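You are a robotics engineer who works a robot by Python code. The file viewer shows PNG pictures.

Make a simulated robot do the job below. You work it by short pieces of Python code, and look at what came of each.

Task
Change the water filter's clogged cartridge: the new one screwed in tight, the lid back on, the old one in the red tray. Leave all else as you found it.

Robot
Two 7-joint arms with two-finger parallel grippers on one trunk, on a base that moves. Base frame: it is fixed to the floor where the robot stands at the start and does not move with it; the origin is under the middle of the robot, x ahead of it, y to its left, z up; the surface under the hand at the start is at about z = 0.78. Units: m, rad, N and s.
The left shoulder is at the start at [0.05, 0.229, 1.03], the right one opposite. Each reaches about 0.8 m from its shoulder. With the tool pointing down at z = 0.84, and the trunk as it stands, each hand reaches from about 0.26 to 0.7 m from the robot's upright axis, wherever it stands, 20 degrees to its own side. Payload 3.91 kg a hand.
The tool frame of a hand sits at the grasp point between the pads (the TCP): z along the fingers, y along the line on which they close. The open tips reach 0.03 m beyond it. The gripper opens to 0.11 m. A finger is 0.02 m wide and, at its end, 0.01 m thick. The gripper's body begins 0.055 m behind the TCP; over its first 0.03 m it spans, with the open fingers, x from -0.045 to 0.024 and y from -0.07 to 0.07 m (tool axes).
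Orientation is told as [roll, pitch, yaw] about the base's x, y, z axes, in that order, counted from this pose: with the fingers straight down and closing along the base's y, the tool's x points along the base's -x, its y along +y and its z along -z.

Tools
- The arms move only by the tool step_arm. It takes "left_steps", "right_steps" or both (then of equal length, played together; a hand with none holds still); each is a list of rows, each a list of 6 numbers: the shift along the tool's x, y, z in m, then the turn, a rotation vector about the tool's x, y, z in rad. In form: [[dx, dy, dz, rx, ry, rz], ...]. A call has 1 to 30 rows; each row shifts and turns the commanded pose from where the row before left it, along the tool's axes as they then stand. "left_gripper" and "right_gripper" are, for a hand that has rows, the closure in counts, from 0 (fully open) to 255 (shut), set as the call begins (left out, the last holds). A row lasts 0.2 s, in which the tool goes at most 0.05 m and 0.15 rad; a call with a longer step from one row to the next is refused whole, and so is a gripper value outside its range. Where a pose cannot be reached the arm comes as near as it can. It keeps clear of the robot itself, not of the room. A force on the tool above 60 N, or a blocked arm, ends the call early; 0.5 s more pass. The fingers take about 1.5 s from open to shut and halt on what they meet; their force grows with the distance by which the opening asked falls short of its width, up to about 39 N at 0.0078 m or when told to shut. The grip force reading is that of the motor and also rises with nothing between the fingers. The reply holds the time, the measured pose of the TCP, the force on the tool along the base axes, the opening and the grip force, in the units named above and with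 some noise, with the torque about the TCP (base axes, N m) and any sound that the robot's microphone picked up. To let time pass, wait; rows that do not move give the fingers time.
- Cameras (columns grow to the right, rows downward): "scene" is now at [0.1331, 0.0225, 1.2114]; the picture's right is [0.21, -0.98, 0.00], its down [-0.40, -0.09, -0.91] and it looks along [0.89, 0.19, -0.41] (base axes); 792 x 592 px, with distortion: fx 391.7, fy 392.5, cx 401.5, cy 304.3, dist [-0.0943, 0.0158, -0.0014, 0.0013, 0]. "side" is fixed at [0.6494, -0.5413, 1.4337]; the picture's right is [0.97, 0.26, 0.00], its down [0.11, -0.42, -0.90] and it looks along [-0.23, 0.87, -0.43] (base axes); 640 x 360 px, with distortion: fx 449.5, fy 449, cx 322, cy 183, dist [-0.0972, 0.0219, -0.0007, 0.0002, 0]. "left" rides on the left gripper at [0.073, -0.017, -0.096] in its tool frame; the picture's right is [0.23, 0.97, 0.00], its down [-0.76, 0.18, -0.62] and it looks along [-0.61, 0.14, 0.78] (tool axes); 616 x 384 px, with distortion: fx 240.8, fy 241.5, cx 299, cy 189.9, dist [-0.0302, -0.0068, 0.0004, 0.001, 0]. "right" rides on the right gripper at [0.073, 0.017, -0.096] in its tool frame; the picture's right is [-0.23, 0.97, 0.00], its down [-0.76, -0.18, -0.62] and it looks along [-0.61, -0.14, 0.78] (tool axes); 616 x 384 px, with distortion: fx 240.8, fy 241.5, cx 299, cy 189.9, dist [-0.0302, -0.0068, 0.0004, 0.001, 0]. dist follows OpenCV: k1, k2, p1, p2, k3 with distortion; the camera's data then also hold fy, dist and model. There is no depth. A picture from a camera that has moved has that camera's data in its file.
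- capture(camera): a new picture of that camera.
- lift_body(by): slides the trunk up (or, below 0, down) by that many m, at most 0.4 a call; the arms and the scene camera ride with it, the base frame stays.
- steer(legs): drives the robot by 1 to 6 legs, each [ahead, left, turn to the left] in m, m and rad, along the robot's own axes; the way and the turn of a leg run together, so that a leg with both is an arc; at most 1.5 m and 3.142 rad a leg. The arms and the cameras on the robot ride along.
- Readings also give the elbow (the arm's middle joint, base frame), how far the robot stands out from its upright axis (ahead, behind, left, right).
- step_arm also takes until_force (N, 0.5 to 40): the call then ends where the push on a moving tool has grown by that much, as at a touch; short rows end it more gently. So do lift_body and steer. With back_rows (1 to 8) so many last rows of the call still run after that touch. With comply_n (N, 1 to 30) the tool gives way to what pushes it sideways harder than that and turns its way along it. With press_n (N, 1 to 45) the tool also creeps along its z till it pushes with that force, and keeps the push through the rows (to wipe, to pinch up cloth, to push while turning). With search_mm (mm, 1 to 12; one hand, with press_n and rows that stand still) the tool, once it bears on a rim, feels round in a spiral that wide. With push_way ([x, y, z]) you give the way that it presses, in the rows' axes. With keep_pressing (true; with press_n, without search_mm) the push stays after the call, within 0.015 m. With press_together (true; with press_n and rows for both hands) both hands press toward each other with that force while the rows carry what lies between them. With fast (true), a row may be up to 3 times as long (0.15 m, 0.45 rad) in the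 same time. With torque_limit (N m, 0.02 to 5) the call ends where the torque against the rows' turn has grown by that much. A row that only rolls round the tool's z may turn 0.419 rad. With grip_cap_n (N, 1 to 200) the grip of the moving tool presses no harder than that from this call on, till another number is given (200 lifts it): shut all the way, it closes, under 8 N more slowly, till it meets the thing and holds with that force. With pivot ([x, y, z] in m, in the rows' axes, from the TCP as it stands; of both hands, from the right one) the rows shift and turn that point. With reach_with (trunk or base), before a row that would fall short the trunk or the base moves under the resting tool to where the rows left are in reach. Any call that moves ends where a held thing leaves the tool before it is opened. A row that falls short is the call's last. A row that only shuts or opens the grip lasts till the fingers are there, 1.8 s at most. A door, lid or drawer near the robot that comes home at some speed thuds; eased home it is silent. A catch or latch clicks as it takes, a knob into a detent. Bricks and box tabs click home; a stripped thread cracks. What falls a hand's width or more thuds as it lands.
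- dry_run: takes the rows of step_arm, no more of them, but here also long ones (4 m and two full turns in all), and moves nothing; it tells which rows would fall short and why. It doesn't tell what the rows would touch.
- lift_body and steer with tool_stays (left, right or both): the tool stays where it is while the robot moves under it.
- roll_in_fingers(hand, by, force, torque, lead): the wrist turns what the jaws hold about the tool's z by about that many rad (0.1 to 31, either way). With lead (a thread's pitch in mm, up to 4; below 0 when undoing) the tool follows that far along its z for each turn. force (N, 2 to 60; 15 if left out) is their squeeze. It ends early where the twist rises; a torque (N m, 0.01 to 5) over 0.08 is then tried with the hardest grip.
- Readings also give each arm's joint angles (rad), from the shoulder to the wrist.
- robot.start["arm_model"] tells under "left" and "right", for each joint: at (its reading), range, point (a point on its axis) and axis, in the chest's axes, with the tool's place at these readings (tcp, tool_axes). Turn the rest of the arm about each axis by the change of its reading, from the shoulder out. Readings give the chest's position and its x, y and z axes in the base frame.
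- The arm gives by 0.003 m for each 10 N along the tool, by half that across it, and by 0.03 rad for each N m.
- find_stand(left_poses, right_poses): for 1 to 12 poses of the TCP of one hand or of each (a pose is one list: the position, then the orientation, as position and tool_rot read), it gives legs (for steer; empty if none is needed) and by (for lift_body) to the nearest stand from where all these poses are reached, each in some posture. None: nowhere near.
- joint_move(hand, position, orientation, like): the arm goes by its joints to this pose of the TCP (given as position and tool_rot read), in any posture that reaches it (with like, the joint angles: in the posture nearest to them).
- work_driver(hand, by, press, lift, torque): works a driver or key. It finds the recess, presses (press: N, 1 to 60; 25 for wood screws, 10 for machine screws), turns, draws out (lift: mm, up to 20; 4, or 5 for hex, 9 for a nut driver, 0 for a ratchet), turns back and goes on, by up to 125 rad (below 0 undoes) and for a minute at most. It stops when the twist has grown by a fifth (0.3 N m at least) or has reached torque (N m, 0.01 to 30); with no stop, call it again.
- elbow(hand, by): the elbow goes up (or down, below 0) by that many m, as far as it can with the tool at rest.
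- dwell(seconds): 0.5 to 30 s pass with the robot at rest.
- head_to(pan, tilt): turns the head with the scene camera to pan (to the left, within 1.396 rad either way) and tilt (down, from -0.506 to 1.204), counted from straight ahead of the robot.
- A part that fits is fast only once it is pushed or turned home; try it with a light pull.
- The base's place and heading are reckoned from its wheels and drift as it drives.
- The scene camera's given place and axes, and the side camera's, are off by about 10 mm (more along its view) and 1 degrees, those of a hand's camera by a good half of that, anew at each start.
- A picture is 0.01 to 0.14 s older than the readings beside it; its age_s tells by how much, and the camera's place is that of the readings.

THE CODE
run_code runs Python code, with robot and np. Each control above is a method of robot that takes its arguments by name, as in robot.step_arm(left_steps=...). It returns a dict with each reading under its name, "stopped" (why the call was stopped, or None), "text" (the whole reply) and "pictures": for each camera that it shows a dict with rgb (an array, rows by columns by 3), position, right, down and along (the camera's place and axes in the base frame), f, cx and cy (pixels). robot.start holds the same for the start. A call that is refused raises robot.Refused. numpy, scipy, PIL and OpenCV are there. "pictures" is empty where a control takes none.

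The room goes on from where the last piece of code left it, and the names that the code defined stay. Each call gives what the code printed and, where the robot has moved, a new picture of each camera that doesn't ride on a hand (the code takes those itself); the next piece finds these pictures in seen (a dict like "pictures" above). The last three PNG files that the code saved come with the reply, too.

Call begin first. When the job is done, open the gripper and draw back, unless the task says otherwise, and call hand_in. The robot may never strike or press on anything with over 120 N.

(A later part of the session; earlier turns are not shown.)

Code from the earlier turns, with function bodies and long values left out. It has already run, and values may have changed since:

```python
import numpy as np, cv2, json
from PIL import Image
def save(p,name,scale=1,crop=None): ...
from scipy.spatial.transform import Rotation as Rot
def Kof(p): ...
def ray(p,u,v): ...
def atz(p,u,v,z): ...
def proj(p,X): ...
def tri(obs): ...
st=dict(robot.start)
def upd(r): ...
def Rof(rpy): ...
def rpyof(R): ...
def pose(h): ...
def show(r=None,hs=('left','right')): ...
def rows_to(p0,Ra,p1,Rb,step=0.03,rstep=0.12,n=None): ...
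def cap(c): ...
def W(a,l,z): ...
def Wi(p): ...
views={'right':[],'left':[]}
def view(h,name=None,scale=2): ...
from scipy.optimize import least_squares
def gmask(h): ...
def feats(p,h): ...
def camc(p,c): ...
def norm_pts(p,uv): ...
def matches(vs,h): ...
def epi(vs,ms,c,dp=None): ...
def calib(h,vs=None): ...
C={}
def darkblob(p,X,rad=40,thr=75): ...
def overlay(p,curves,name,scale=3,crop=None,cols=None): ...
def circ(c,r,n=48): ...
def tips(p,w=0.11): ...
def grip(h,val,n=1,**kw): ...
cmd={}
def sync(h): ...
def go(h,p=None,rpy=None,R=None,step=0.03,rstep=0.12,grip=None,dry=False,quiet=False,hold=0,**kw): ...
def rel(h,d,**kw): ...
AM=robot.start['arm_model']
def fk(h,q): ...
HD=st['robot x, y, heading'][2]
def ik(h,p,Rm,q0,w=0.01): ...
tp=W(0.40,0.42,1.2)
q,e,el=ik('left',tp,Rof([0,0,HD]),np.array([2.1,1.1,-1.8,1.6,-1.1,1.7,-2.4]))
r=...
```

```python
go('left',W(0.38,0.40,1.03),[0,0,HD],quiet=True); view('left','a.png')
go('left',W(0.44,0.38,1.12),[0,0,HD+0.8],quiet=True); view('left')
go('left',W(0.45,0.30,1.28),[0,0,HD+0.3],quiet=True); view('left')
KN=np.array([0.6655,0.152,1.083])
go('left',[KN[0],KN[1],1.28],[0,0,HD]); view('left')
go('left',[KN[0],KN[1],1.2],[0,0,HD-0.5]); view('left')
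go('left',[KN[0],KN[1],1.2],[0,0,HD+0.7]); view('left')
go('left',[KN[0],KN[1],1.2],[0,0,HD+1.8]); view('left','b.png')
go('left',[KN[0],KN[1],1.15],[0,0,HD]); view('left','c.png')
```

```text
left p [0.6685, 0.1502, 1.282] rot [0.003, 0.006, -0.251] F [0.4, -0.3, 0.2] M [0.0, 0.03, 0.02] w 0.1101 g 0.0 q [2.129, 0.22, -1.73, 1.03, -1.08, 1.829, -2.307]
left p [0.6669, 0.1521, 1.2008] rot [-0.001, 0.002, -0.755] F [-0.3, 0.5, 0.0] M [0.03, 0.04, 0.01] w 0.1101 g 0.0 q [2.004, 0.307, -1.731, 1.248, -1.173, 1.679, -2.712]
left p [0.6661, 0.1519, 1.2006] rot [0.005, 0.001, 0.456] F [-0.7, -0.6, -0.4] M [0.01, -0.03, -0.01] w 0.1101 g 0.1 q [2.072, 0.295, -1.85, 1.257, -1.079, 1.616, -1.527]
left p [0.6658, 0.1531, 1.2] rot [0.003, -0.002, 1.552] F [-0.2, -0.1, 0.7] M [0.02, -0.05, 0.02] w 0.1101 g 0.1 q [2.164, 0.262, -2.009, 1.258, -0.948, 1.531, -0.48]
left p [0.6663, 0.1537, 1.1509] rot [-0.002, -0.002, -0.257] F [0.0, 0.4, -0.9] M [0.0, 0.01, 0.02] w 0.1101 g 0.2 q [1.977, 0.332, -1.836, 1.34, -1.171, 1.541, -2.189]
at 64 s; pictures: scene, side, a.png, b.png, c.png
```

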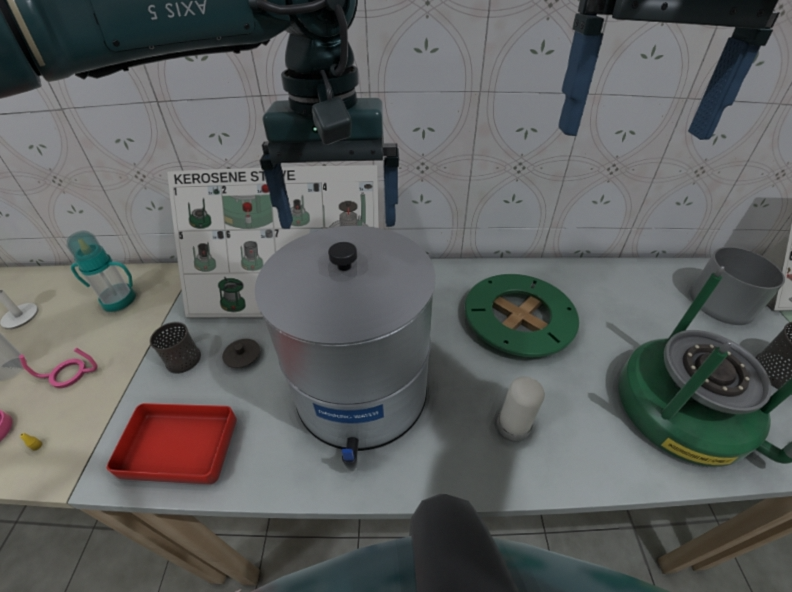

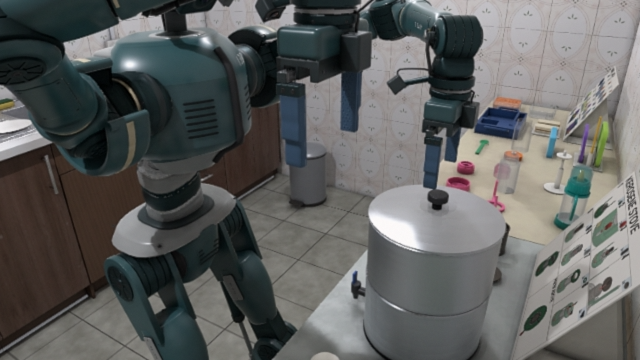

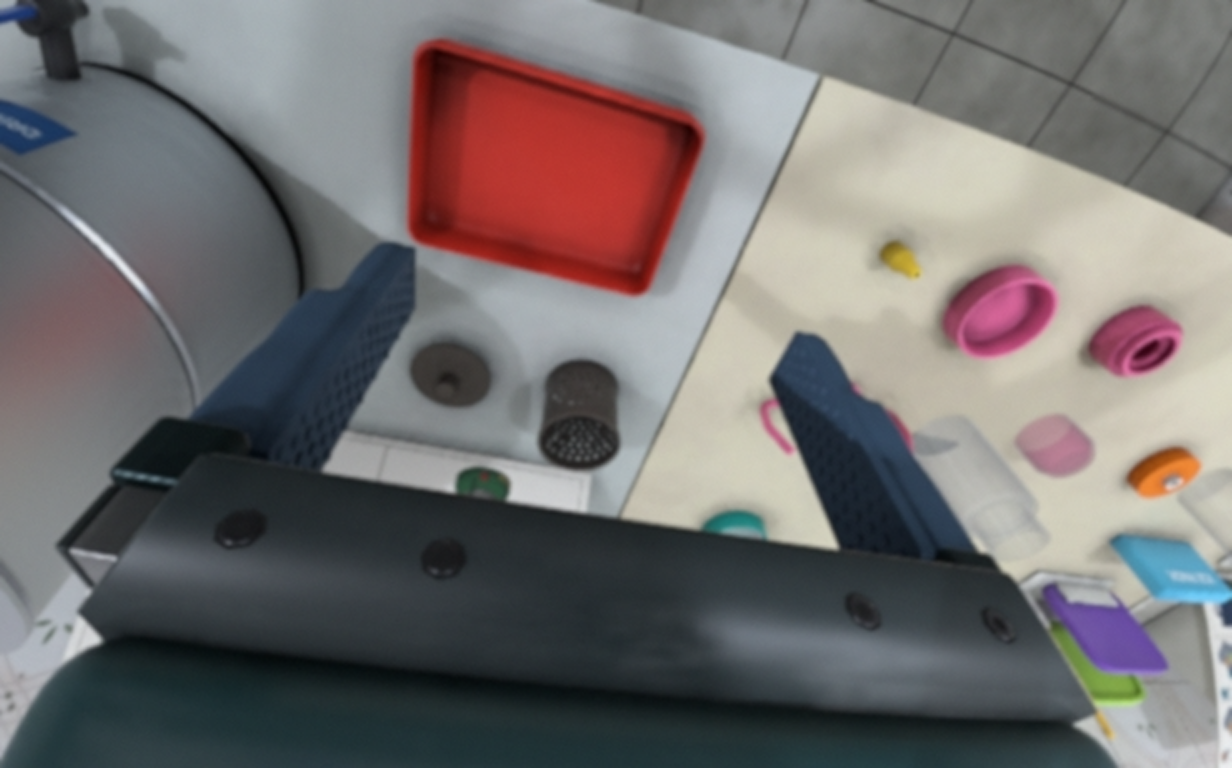

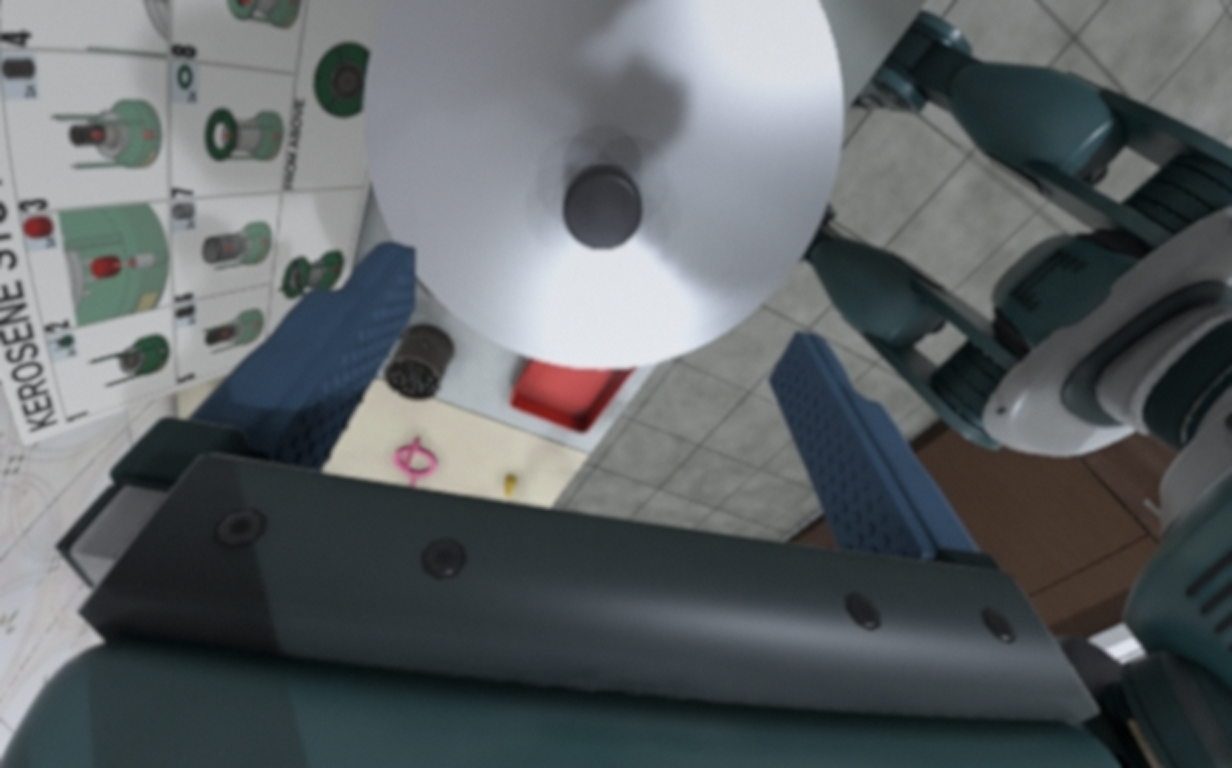

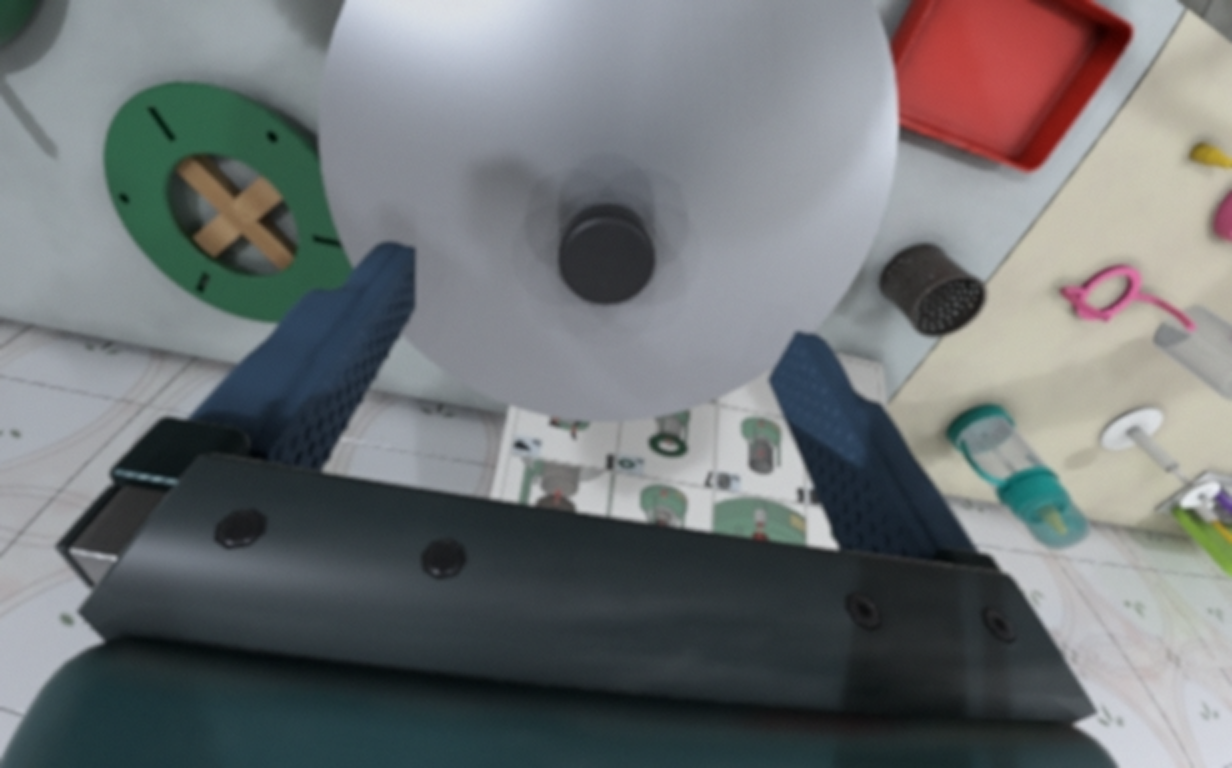

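```python
TIP={'left':[((0.01,-1),(207.2,123.7)),((-0.01,-1),(207.2,154.7)),((0.01,1),(398.2,166.2)),((-0.01,1),(384.7,189.2))],
     'right':[((0.01,1),(408.4,130.9)),((-0.01,1),(406.6,158.4)),((0.01,-1),(230.4,166.6)),((-0.01,-1),(240.9,189.1))]}
def calib(h,vs=None):
    vs=vs or views[h]; ms=matches(vs,h)
    r0=epi(vs,ms,np.zeros(6))
    ms=[(i,j,a[abs(r)<6],b[abs(r)<6]) for (i,j,a,b),r in zip(ms,r0)]
    ms=[(i,j,a[::max(1,len(a)//50)],b[::max(1,len(a)//50)]) for i,j,a,b in ms if len(a)>3]
    print(sum(len(m[2]) for m in ms))
    n=len(vs); p0=vs[0]
    def tipres(x):
        X=np.array([[np.sign(a)*x[-1],s*0.055,0.03+x[-2]] for (a,s),_ in TIP[h]])
        return (proj(camc(p0,x[:6]),p0['tcp']+X@p0['R'].T)-np.array([t[1] for t in TIP[h]])).ravel()
    def f(x):
        e=np.concatenate(epi(vs,ms,x[:6],x[6:-2]))
        e=np.sign(e)*np.sqrt(np.log1p((e/0.5)**2))
        return np.r_[e,x[:3]/0.006,x[3:6]/0.01,(x[6:-2].reshape(-1,6)/[.0005,.0005,.0005,.001,.001,.001]).ravel(),tipres(x)/0.7,x[-2]/0.001]
    x0=np.zeros(8+6*n);x0[-1]=0.009
    s=least_squares(f,x0,x_scale=0.001,max_nfev=30)
    cov=np.linalg.inv(s.jac.T@s.jac)
    print('c',s.x[:6],s.x[-2:],'sd',np.sqrt(np.diag(cov))[:6],'med res',np.median(abs(np.concatenate(epi(vs,ms,s.x[:6],s.x[6:-2])))),'tips',tipres(s.x))
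    return s.x[:6]
C['left']=calib('left');C['right']=calib('right',views['right'][:5])
def cc(p,h='left'): return camc(p,C[h])
obs=[]
for p in views['left'][4:]:
    c,s_=darkblob(cc(p),KN,thr=85); print(c,s_); obs.append((cc(p),*c))
print(tri(obs))
obs=[]
for p in views['right'][:5]:
    c,s_=darkblob(cc(p,'right'),KN,thr=55); obs.append((cc(p,'right'),*c))
print(tri(obs))
```

```text
1050
c [-0.0029 -0.0035  0.0069 -0.0064  0.001  -0.0077] [-0.0002  0.0094] sd [0.0003 0.0007 0.0009 0.0011 0.0012 0.0013] med res 0.16675909315693946 tips [ 0.0478  0.7564  0.0129 -0.2445 -0.0965 -0.579  -0.6436  0.4261]
524
c [-0.0112 -0.004  -0.0067 -0.003  -0.0026 -0.0037] [0.0001 0.0094] sd [0.0005 0.0007 0.001  0.0015 0.0025 0.0028] med res 0.1883379066349934 tips [-0.2355  0.2349  0.1364  0.164  -0.1547 -0.1065  0.1769 -0.1346]
[301.2034  78.1642] [286  62  31  33 816]
[303.2146 101.6516] [ 283   81   41   43 1412]
[300.7797 102.3413] [ 282   78   40   47 1430]
[302.1045  97.0166] [ 282   68   39   53 1502]
[302.0462 124.9049] [ 279  100   49   52 2166]
(array([0.6672, 0.1519, 1.069 ]), [0.0017323209665049569, 0.0011127139338674475, 0.0005470182730639949, 0.002902105315323829, 0.001053328308558235])
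(array([0.6679, 0.1517, 1.0713]), [0.0004298128608170681, 0.0008373354392647854, 0.0001651403965795008, 0.0005364508831661505, 0.0012725990933121834])
at 64 s; pictures: none, as the robot has not moved
```

```python
KN=np.array([0.6665,0.152,1.083])
go('left',[KN[0],KN[1],1.2],quiet=True)
go('left',W(0.38,0.40,1.2),[0,0,HD+0.3])
go('right',[KN[0],KN[1],1.2],[0,0,HD+0.2],grip=110)
go('right',[KN[0],KN[1],1.125])
p=view('right')
overlay(cc(p,'right'),[circ(KN,0.0165)],'a.png',4,(200,60,440,240))
```

```text
left p [0.6149, 0.5006, 1.2037] rot [0.0, -0.001, 0.044] F [-0.4, -0.2, -0.3] M [0.03, 0.0, -0.01] w 0.1101 g 0.0 q [2.295, 1.316, -1.873, 1.817, -1.295, 1.916, -2.321]
right p [0.6659, 0.1544, 1.1998] rot [0.0, 0.002, -0.05] F [-0.4, 0.2, 0.0] M [0.02, 0.02, 0.0] w 0.0624 g 0.1 q [1.997, -0.199, -1.792, 0.754, -1.065, 1.676, -2.416]
right p [0.6683, 0.1545, 1.125] rot [0.0, 0.002, -0.05] F [-1.0, -0.9, 0.8] M [0.0, -0.02, 0.0] w 0.0624 g 0.0 q [1.902, -0.159, -1.874, 0.895, -1.093, 1.515, -2.358]
at 72 s; pictures: scene, side, a.png
```

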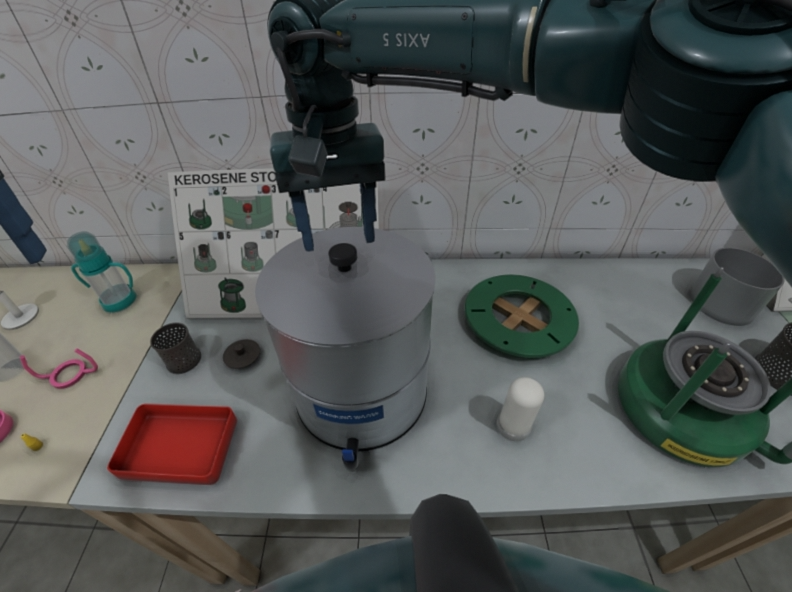

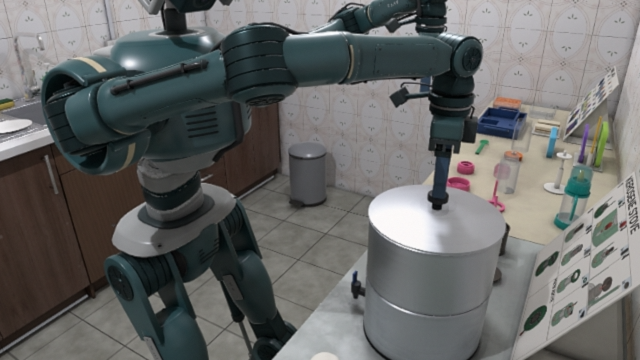

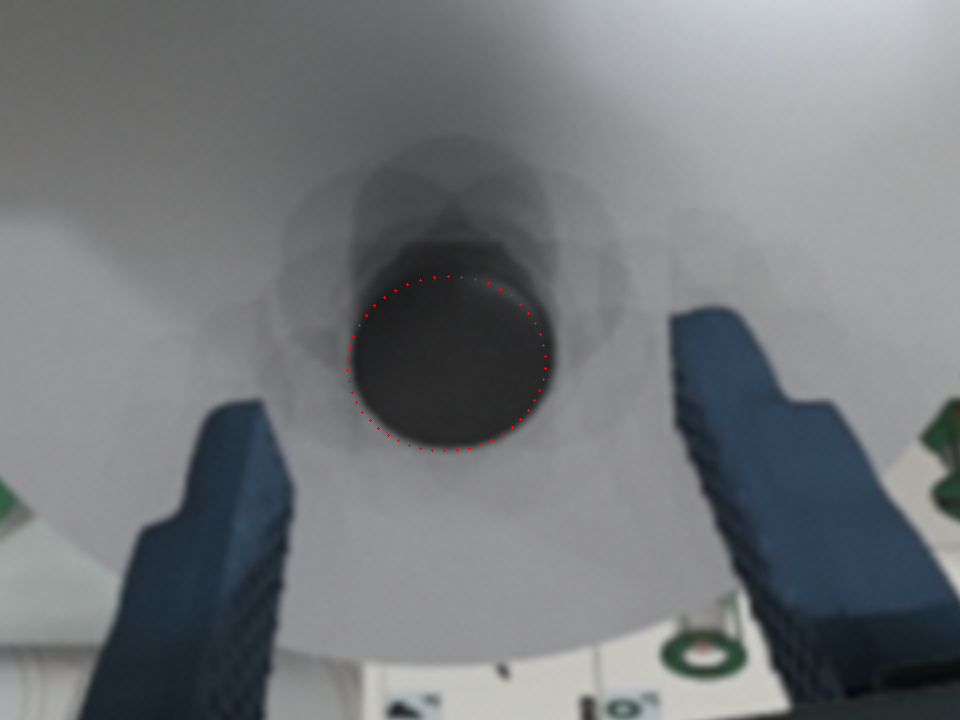

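```python
def fix(h,p=None,R=None,rot=False,**kw):
    p=cmd[h][0].copy() if p is None else np.array(p,float); Rt=cmd[h][1] if R is None else R
    pm,Rm=pose(h)
    cmd[h]=(pm,Rm if rot else cmd[h][1])
    return go(h,p,R=Rt,hold=1,**kw)
KN=np.array([0.666,0.153,1.083])
fix('right',[KN[0],KN[1],1.12])
go('right',[KN[0],KN[1],1.092],step=0.005,until_force=6)
fix('right')
grip('right',255,1,grip_cap_n=25)
r=upd(robot.dwell(seconds=0.6));show(r,('right',))
LIDPOSE=pose('right');LIDCMD=cmd['right'];LIDQ=st['right_joint angles']
p=view('right','a.png');Dx=cap('side');save(Dx,'b.png',6,(380,140,500,240))
```

```text
right p [0.6658, 0.153, 1.1198] rot [0.0, 0.002, -0.05] F [0.1, -0.5, 0.3] M [0.03, 0.02, -0.01] w 0.0624 g 0.0 q [1.901, -0.147, -1.876, 0.925, -1.098, 1.503, -2.346]
right p [0.664, 0.1529, 1.0913] rot [0.0, 0.001, -0.049] F [0.2, 0.1, -0.8] M [0.0, 0.02, -0.01] w 0.0624 g 0.1 q [1.857, -0.134, -1.897, 0.963, -1.126, 1.45, -2.325]
right p [0.6664, 0.1524, 1.0932] rot [0.0, 0.004, -0.049] F [0.1, 0.3, -0.2] M [-0.01, 0.03, 0.0] w 0.0624 g 0.0 q [1.857, -0.138, -1.895, 0.955, -1.126, 1.454, -2.33]
right p [0.6675, 0.1537, 1.0933] rot [0.0, 0.004, -0.049] F [0.4, 0.1, 0.4] M [-0.01, -0.01, 0.0] w 0.0349 g 22.8 q [1.855, -0.14, -1.895, 0.949, -1.126, 1.454, -2.334]
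right p [0.6675, 0.1537, 1.0933] rot [0.0, 0.004, -0.049] F [0.2, 0.3, -0.2] M [0.02, -0.01, -0.03] w 0.0349 g 22.0 q [1.855, -0.14, -1.895, 0.949, -1.126, 1.454, -2.334]
at 77 s; pictures: scene, side, a.png, b.png
```

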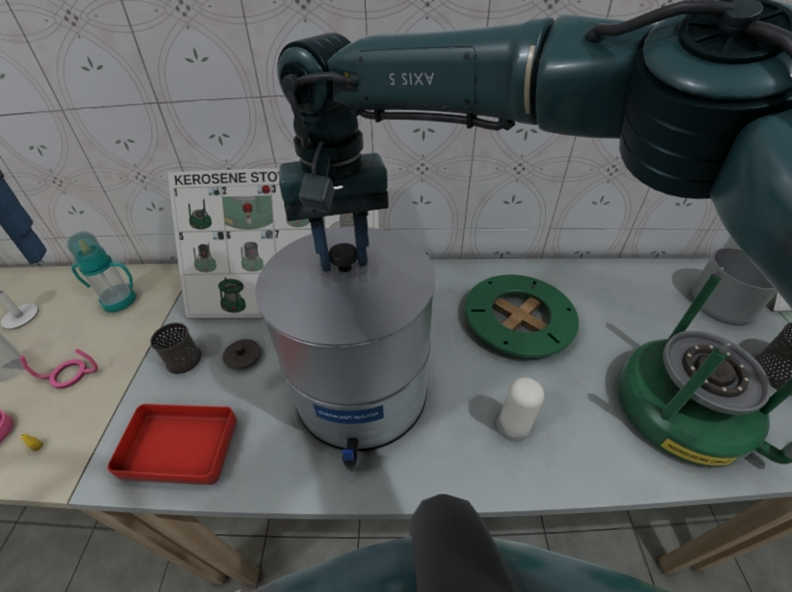

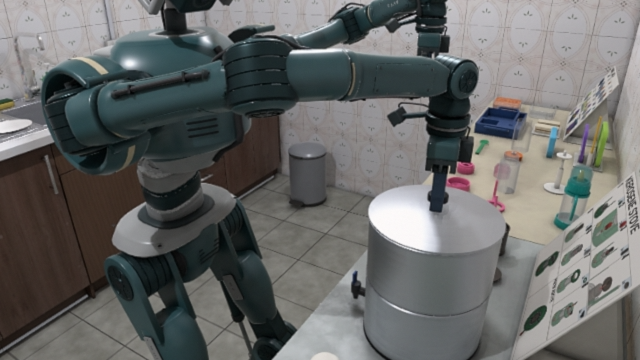

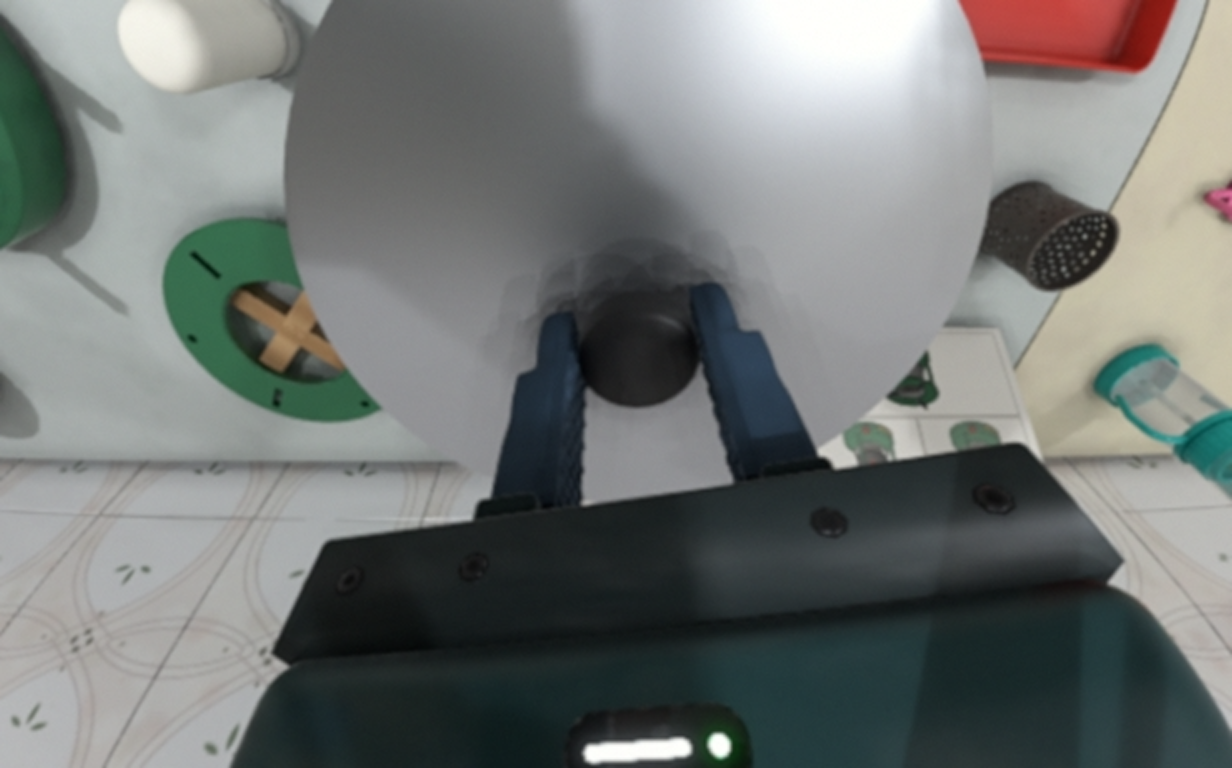

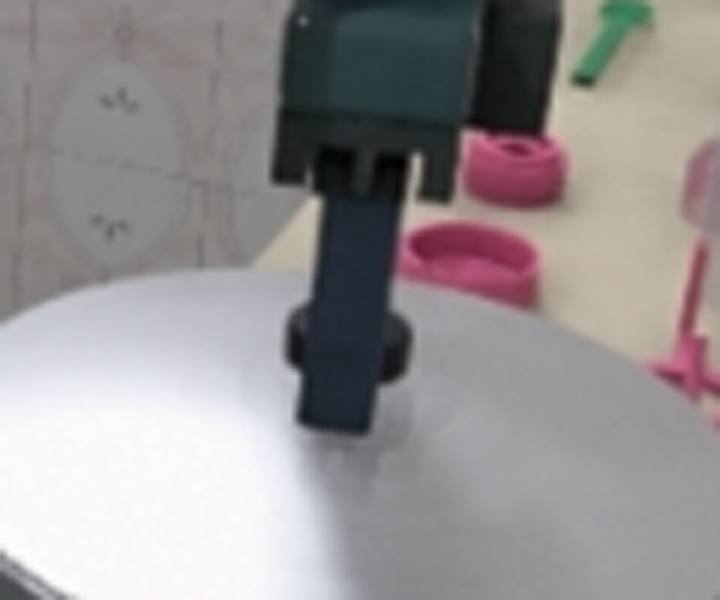

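```python
grip('right',255,2,grip_cap_n=200)
rel('right',[0,0,0.015],step=0.003,until_force=15,hold=0)
r=upd(robot.dwell(seconds=0.5));show(r,('right',))
rel('right',[0,0,0.035],step=0.005,until_force=10)
r=upd(robot.dwell(seconds=0.5));show(r,('right',))
Dx=cap('side');save(Dx,'b.png',4,(330,120,550,300))
```

```text
right p [0.6675, 0.1537, 1.0933] rot [0.0, 0.004, -0.049] F [0.0, -0.8, -0.5] M [0.03, -0.03, 0.01] w 0.0346 g 38.2 q [1.855, -0.14, -1.895, 0.949, -1.126, 1.454, -2.334]
right p [0.667, 0.1525, 1.107] rot [0.0, 0.006, -0.049] F [0.8, 0.2, -2.9] M [0.01, -0.03, 0.03] w 0.0346 g 38.5 q [1.876, -0.141, -1.88, 0.934, -1.115, 1.484, -2.342]
right p [0.6672, 0.1526, 1.107] rot [0.0, 0.006, -0.049] F [0.9, -0.7, -3.0] M [-0.02, 0.01, 0.02] w 0.0346 g 38.1 q [1.876, -0.141, -1.88, 0.934, -1.117, 1.484, -2.342]
right p [0.6661, 0.1526, 1.1428] rot [0.0, 0.006, -0.049] F [0.6, -0.5, -2.4] M [0.04, 0.02, -0.02] w 0.0346 g 38.1 q [1.925, -0.148, -1.843, 0.894, -1.094, 1.552, -2.36]
right p [0.6663, 0.1526, 1.1426] rot [0.0, 0.006, -0.049] F [0.6, 0.4, -2.7] M [-0.03, -0.02, 0.01] w 0.0346 g 38.1 q [1.925, -0.148, -1.843, 0.894, -1.094, 1.552, -2.36]
at 82 s; pictures: scene, side, b.png
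```

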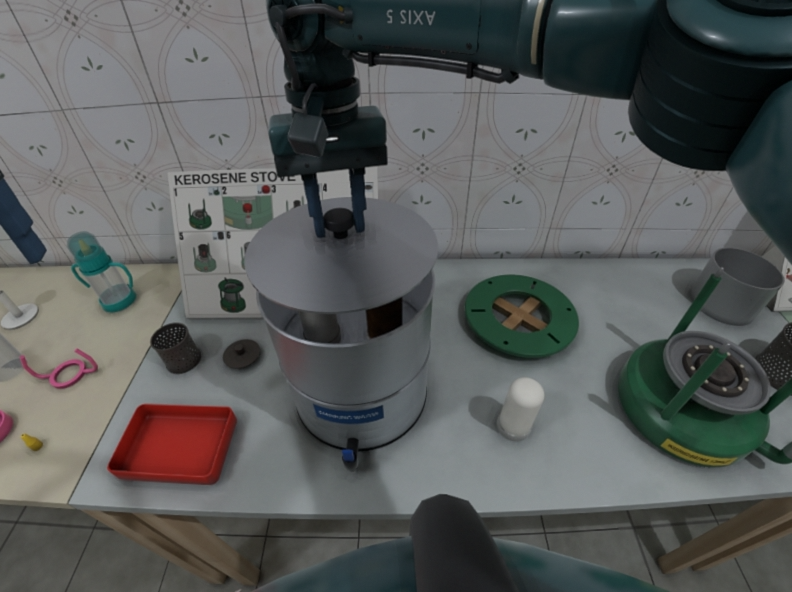

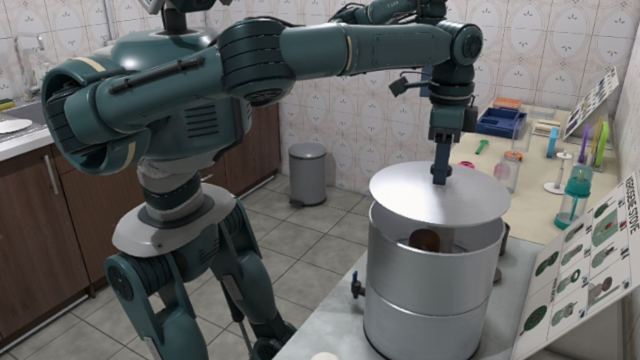

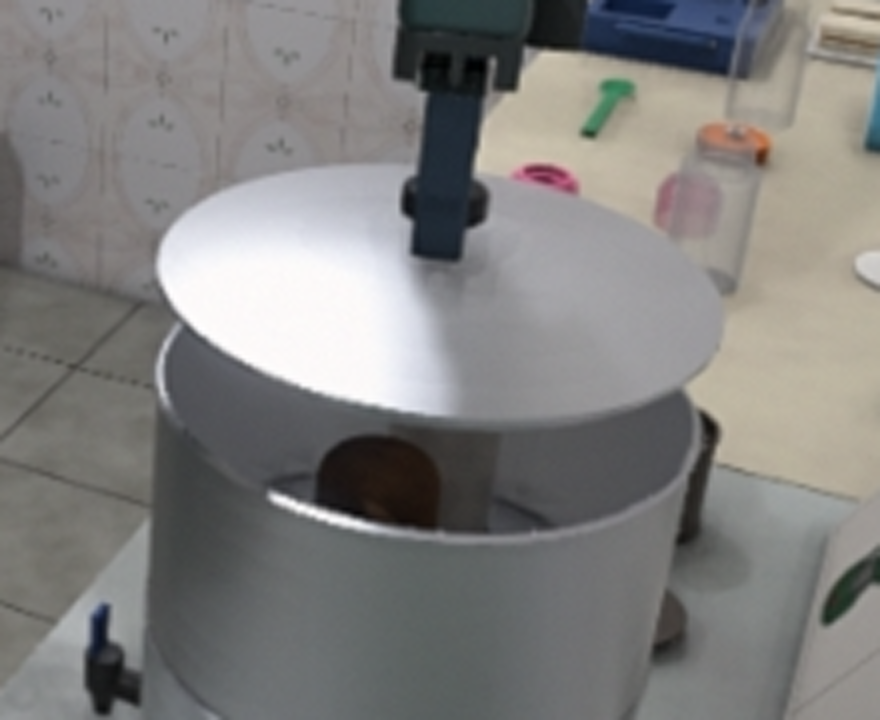

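```python
rel('right',[0,0,0.05],step=0.015,quiet=True)
go('right',W(0.40,-0.48,1.22),[0,0,HD-0.1],dry=True)
go('right',W(0.40,-0.48,1.22),[0,0,HD-0.1],step=0.02)
S3=cap('scene');D3=cap('side');save(S3,'b.png',5,(240,200,460,400))
go('left',[KN[0],KN[1],1.2],[0,0,HD]); view('left','a.png')
```

```text
every row is in reach
right p [0.4133, -0.3557, 1.222] rot [-0.002, -0.002, -0.35] F [-0.1, 0.1, -3.2] M [0.01, 0.01, 0.0] w 0.0346 g 38.3 q [2.339, 1.299, -1.929, 1.529, -1.388, 1.96, -2.817]
left p [0.6672, 0.1531, 1.2021] rot [0.003, 0.005, -0.256] F [-0.1, 0.8, 0.6] M [-0.01, 0.0, 0.01] w 0.1101 g 0.0 q [2.033, 0.307, -1.784, 1.255, -1.133, 1.651, -2.225]
at 93 s; pictures: scene, side, b.png, a.png
```

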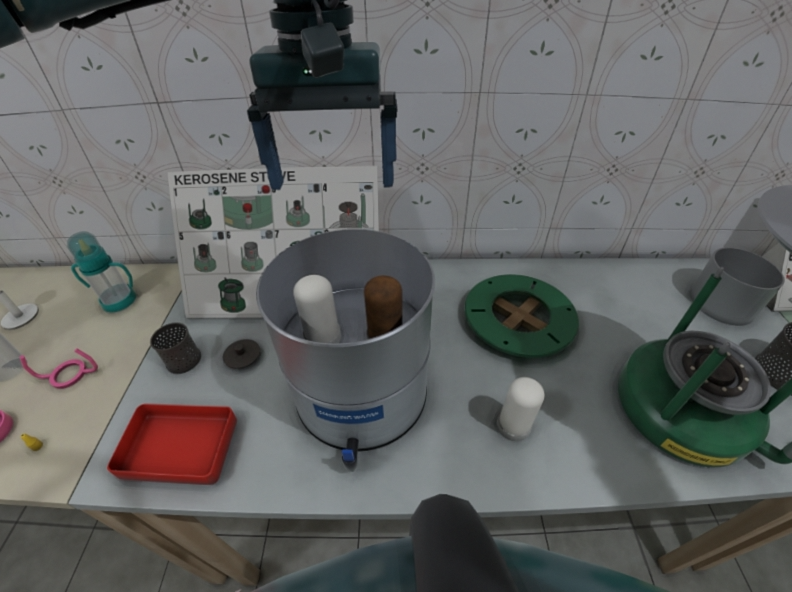

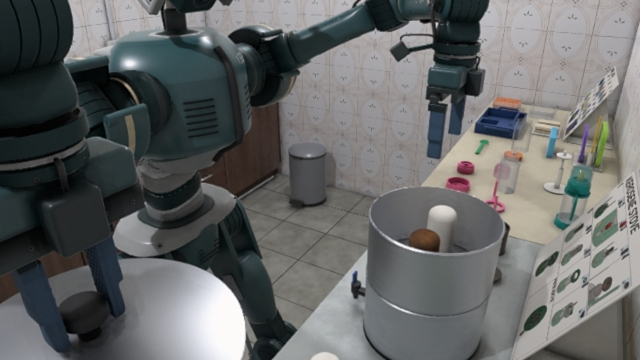

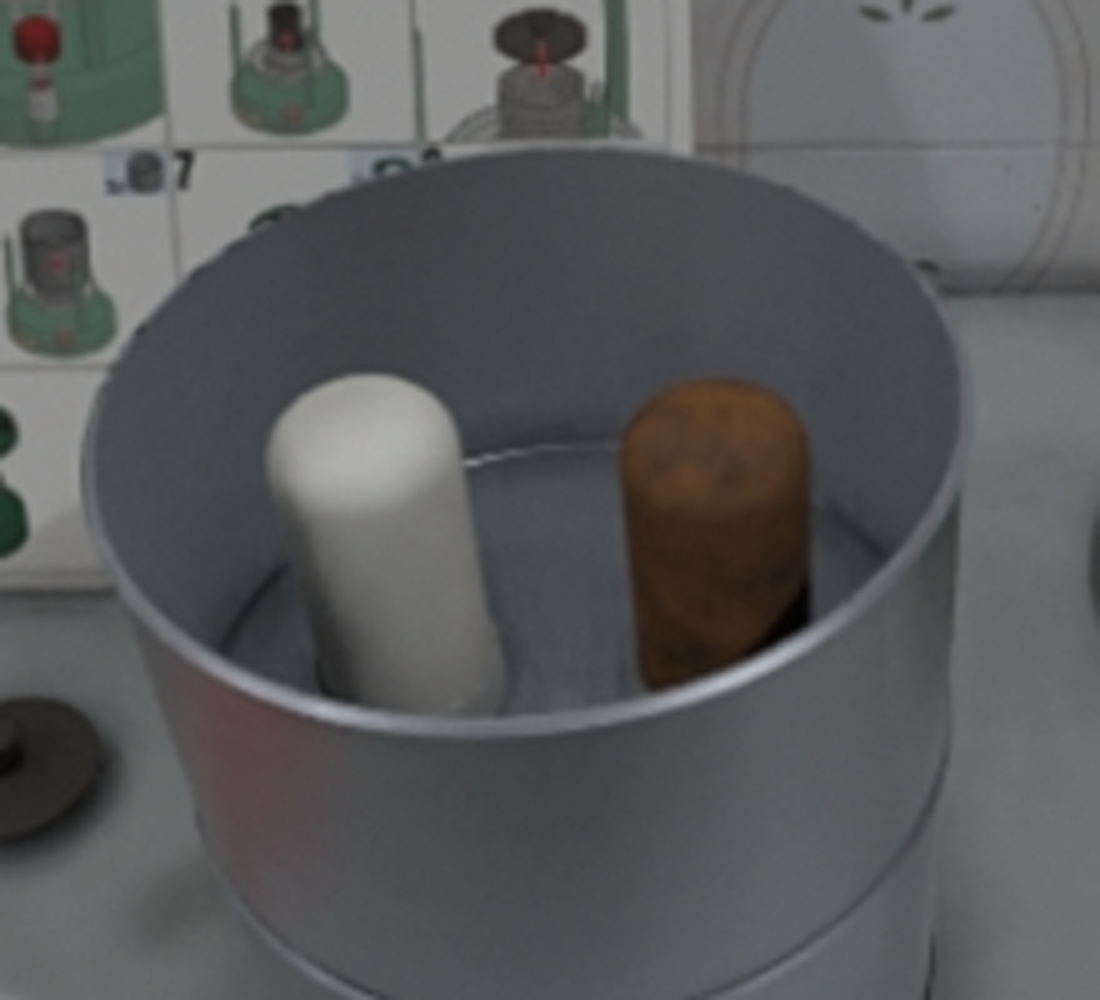

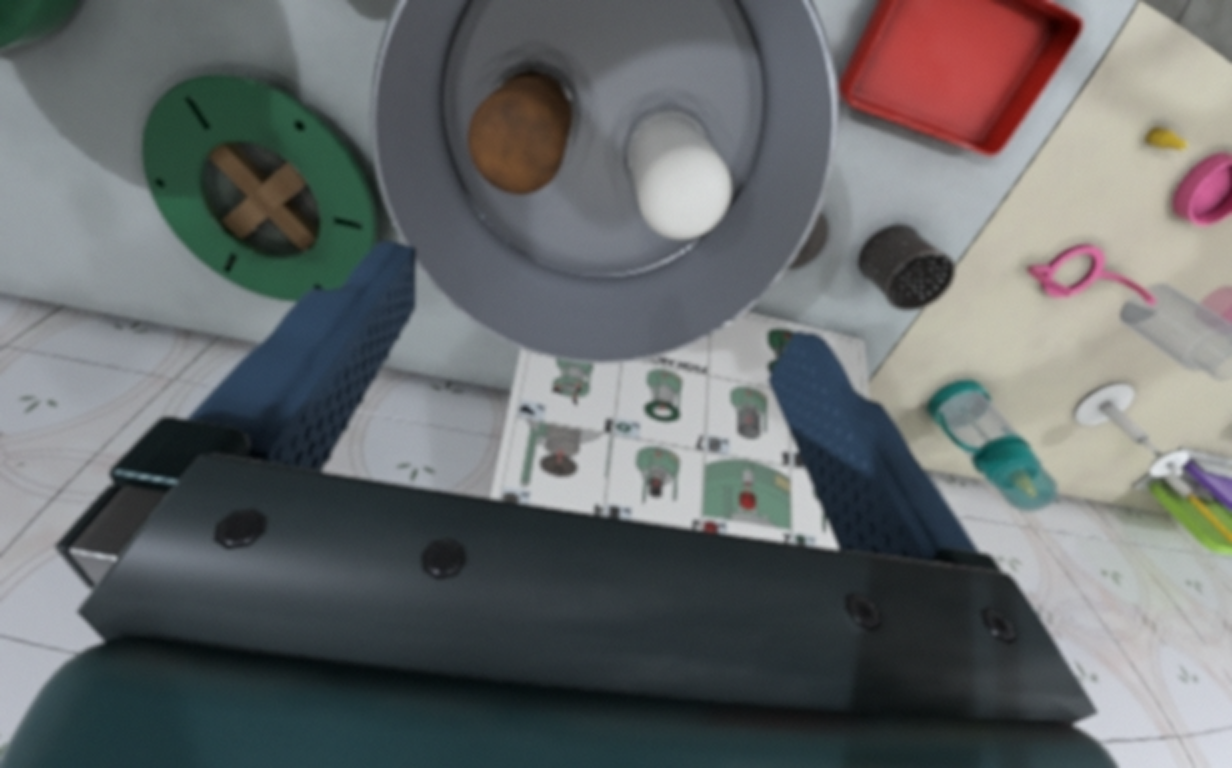

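```python
p=views['left'][-1]
print(atz(cc(p),259,69,1.02),atz(cc(p),342,96,1.02))
b0=atz(cc(p),259,69,1.02)
VB=[p]
for z,yaw in [(1.13,-0.5),(1.13,0.7),(1.13,2.0),(1.10,1.2),(1.10,0.0)]:
    go('left',[b0[0],b0[1],z],[0,0,HD+yaw],grip=0); VB.append(view('left'))
def mont(ps,name,crop,scale=3,nc=3):
    ims=[cv2.resize((p['rgb'] if isinstance(p,dict) else p)[crop[1]:crop[3],crop[0]:crop[2]],None,fx=scale,fy=scale,interpolation=cv2.INTER_CUBIC) for p in ps]
    while len(ims)%nc: ims.append(ims[0]*0)
    Image.fromarray(np.vstack([np.hstack(ims[i:i+nc]) for i in range(0,len(ims),nc)])).save(name)
mont(VB,'a.png',(210,0,410,200))
```

```text
[0.6498 0.1096 1.02  ] [0.679  0.1977 1.02  ]
left p [0.6508, 0.11, 1.1318] rot [0.0, -0.007, -0.755] F [-0.3, 0.2, 0.5] M [0.01, 0.0, 0.02] w 0.1101 g 0.0 q [1.904, 0.229, -1.785, 1.3, -1.223, 1.527, -2.611]
left p [0.6512, 0.1102, 1.132] rot [0.004, 0.002, 0.452] F [0.0, 0.8, -0.1] M [-0.01, -0.05, 0.0] w 0.1101 g 0.0 q [1.97, 0.206, -1.89, 1.29, -1.127, 1.473, -1.436]
left p [0.651, 0.11, 1.1321] rot [0.001, -0.003, 1.752] F [0.3, 0.5, -0.1] M [0.01, -0.02, 0.02] w 0.1101 g 0.1 q [2.073, 0.162, -2.059, 1.293, -0.972, 1.374, -0.19]
left p [0.6503, 0.1102, 1.1022] rot [0.002, -0.005, 0.95] F [0.3, 0.4, 0.3] M [-0.04, 0.01, 0.02] w 0.1101 g 0.1 q [1.976, 0.194, -1.986, 1.325, -1.098, 1.375, -0.939]
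left p [0.6504, 0.11, 1.1003] rot [-0.003, 0.003, -0.258] F [0.6, -0.8, 0.8] M [0.0, 0.01, -0.04] w 0.1101 g 0.0 q [1.89, 0.227, -1.852, 1.323, -1.215, 1.454, -2.112]
at 106 s; pictures: scene, side, a.png
```

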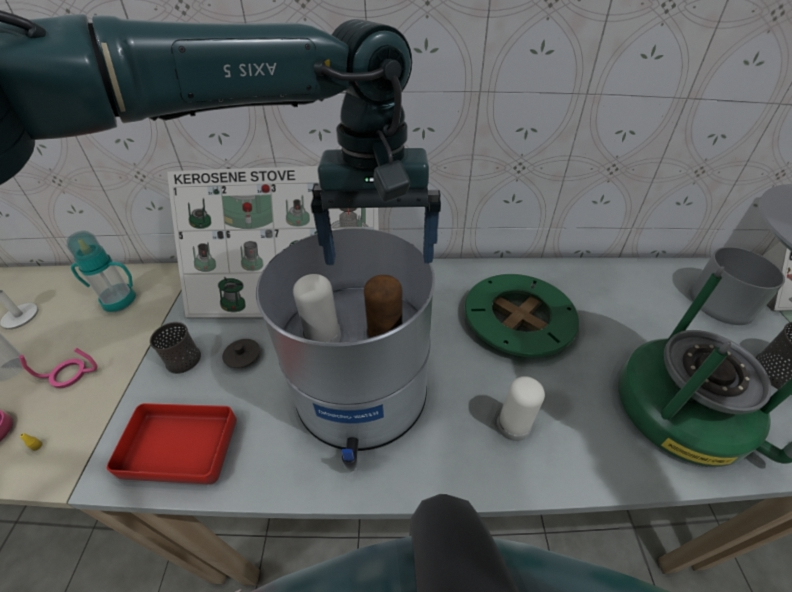

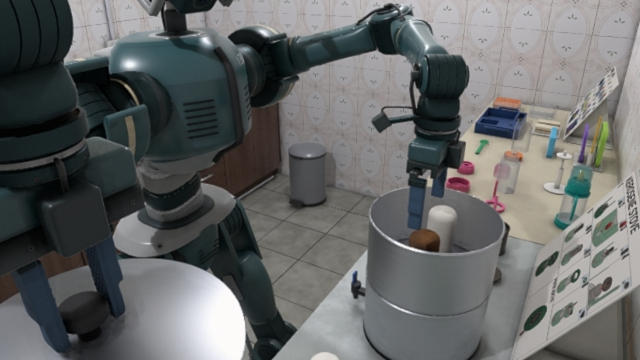

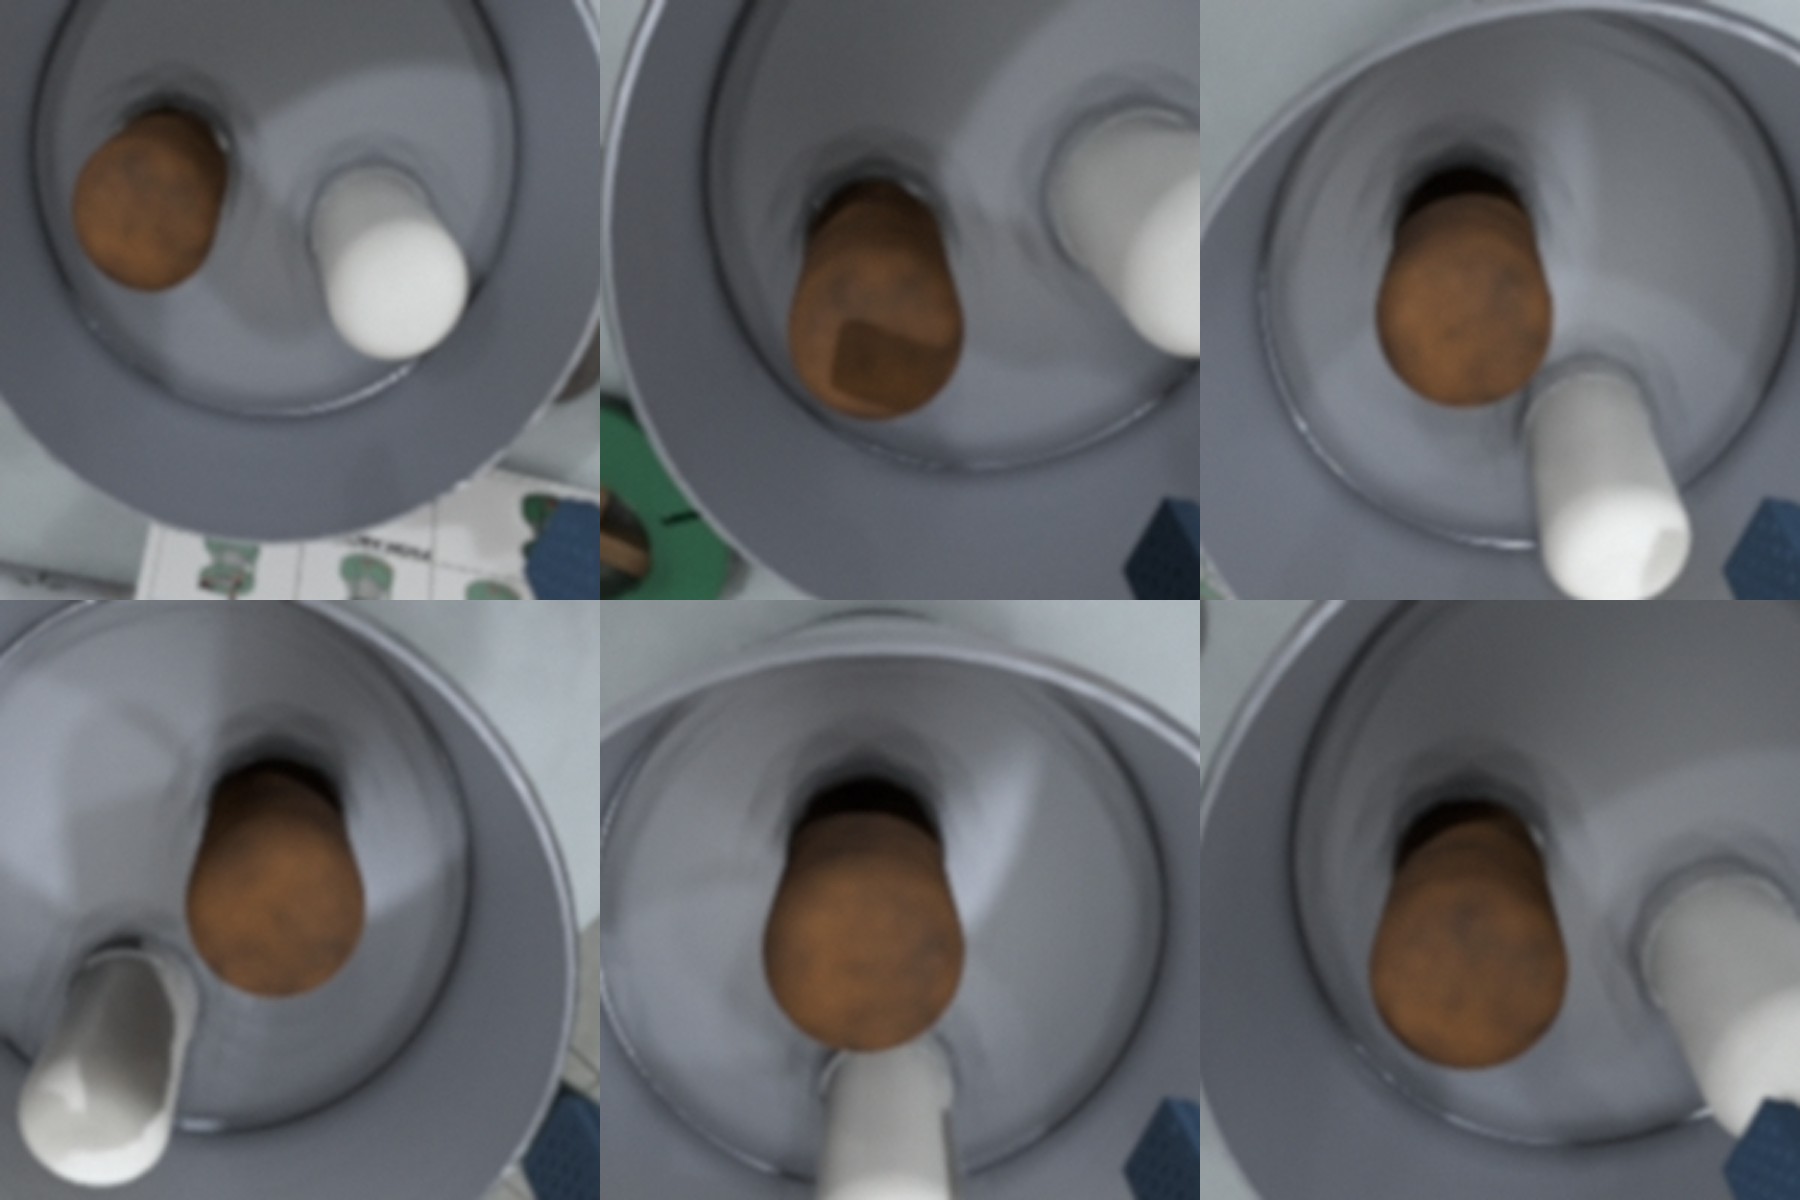

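```python
from skimage import measure
```

```text
Traceback (most recent call last):
  File "code23", line 2, in <module>
    from skimage import measure
ModuleNotFoundError: No module named 'skimage'
at 106 s; pictures: none, as the robot has not moved
```

```python
def contour_of(score,thr,seed,up=4):
    s=cv2.resize(score.astype(np.float32),None,fx=up,fy=up,interpolation=cv2.INTER_CUBIC)
    n,lab=cv2.connectedComponents((s>thr).astype(np.uint8))
    k=lab[int(seed[1]*up),int(seed[0]*up)]
    cs,_=cv2.findContours((lab==k).astype(np.uint8),cv2.RETR_EXTERNAL,cv2.CHAIN_APPROX_NONE)
    c=max(cs,key=len)[:,0,:].astype(float); return (c+0.5)/up-0.5
def rays(p,uv):
    return norm_pts(p,uv)@np.array([p['right'],p['down'],p['along']])
def sil(o,D,x,zlo=None):
    cx,cy,zt,r,f=x[:5]
    zs=np.linspace(zt+0.005,zt-0.11,231)
    t=(zs[None,:]-o[2])/D[:,2:3]
    rho=np.hypot(o[0]+t*D[:,0:1]-cx,o[1]+t*D[:,1:2]-cy)
    a=rho-(r-f);b=np.broadcast_to(zs-(zt-f),a.shape)
    sd=np.hypot(np.maximum(a,0),np.maximum(b,0))+np.minimum(np.maximum(a,b),0)-f
    k=sd.argmin(1); return sd.min(1),zs[k]
def fitcyl(data,x0,fixed={}):
    free=[i for i in range(5) if i not in fixed]
    def full(y):
        x=np.array(x0,float); x[free]=y
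        for k,v in fixed.items(): x[k]=v
        return x
    def f(y): return np.concatenate([sil(o,D,full(y))[0] for o,D in data])*1000
    s=least_squares(f,np.array(x0)[free],loss='soft_l1',f_scale=0.5,x_scale=0.001)
    print('rms mm',np.sqrt(np.mean(s.fun**2))); return full(s.x)
data=[]
for p in VB:
    q=cc(p);im=p['rgb'].astype(float); seed=proj(q,[b0[0],b0[1],1.02])[0]
    c=contour_of(im[...,0]-im[...,2],18,seed)[::6]
    c=c[c[:,1]>seed[1]-22]
    data.append((q['position'],rays(q,c)))
XB=fitcyl(data,[b0[0],b0[1],1.035,0.024,0.012]);print(XB)
for d in data: print(fitcyl([d],XB,{2:XB[2],3:XB[3],4:XB[4]}))
# rim
p=VB[3];q=cc(p)
overlay(q,[circ([KN[0],KN[1],1.05],0.11,150),circ([KN[0],KN[1],0.92],0.108,150),circ([XB[0],XB[1],0.93],0.024)],'a.png',3,(100,0,500,260))
```

```text
rms mm 0.7396955373360893
[0.6518 0.1073 1.0248 0.0243 0.0047]
rms mm 1.1188979534744263
[0.6528 0.1074 1.0248 0.0243 0.0047]
rms mm 0.22751247061950022
[0.6517 0.1065 1.0248 0.0243 0.0047]
rms mm 0.26996159468503106
[0.6528 0.1085 1.0248 0.0243 0.0047]
rms mm 0.18007605248057698
[0.6521 0.1075 1.0248 0.0243 0.0047]
rms mm 0.20106229826224023
[0.6516 0.1071 1.0248 0.0243 0.0047]
rms mm 0.2090035922686932
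[0.651  0.1074 1.0248 0.0243 0.0047]
at 106 s; pictures: a.png
```

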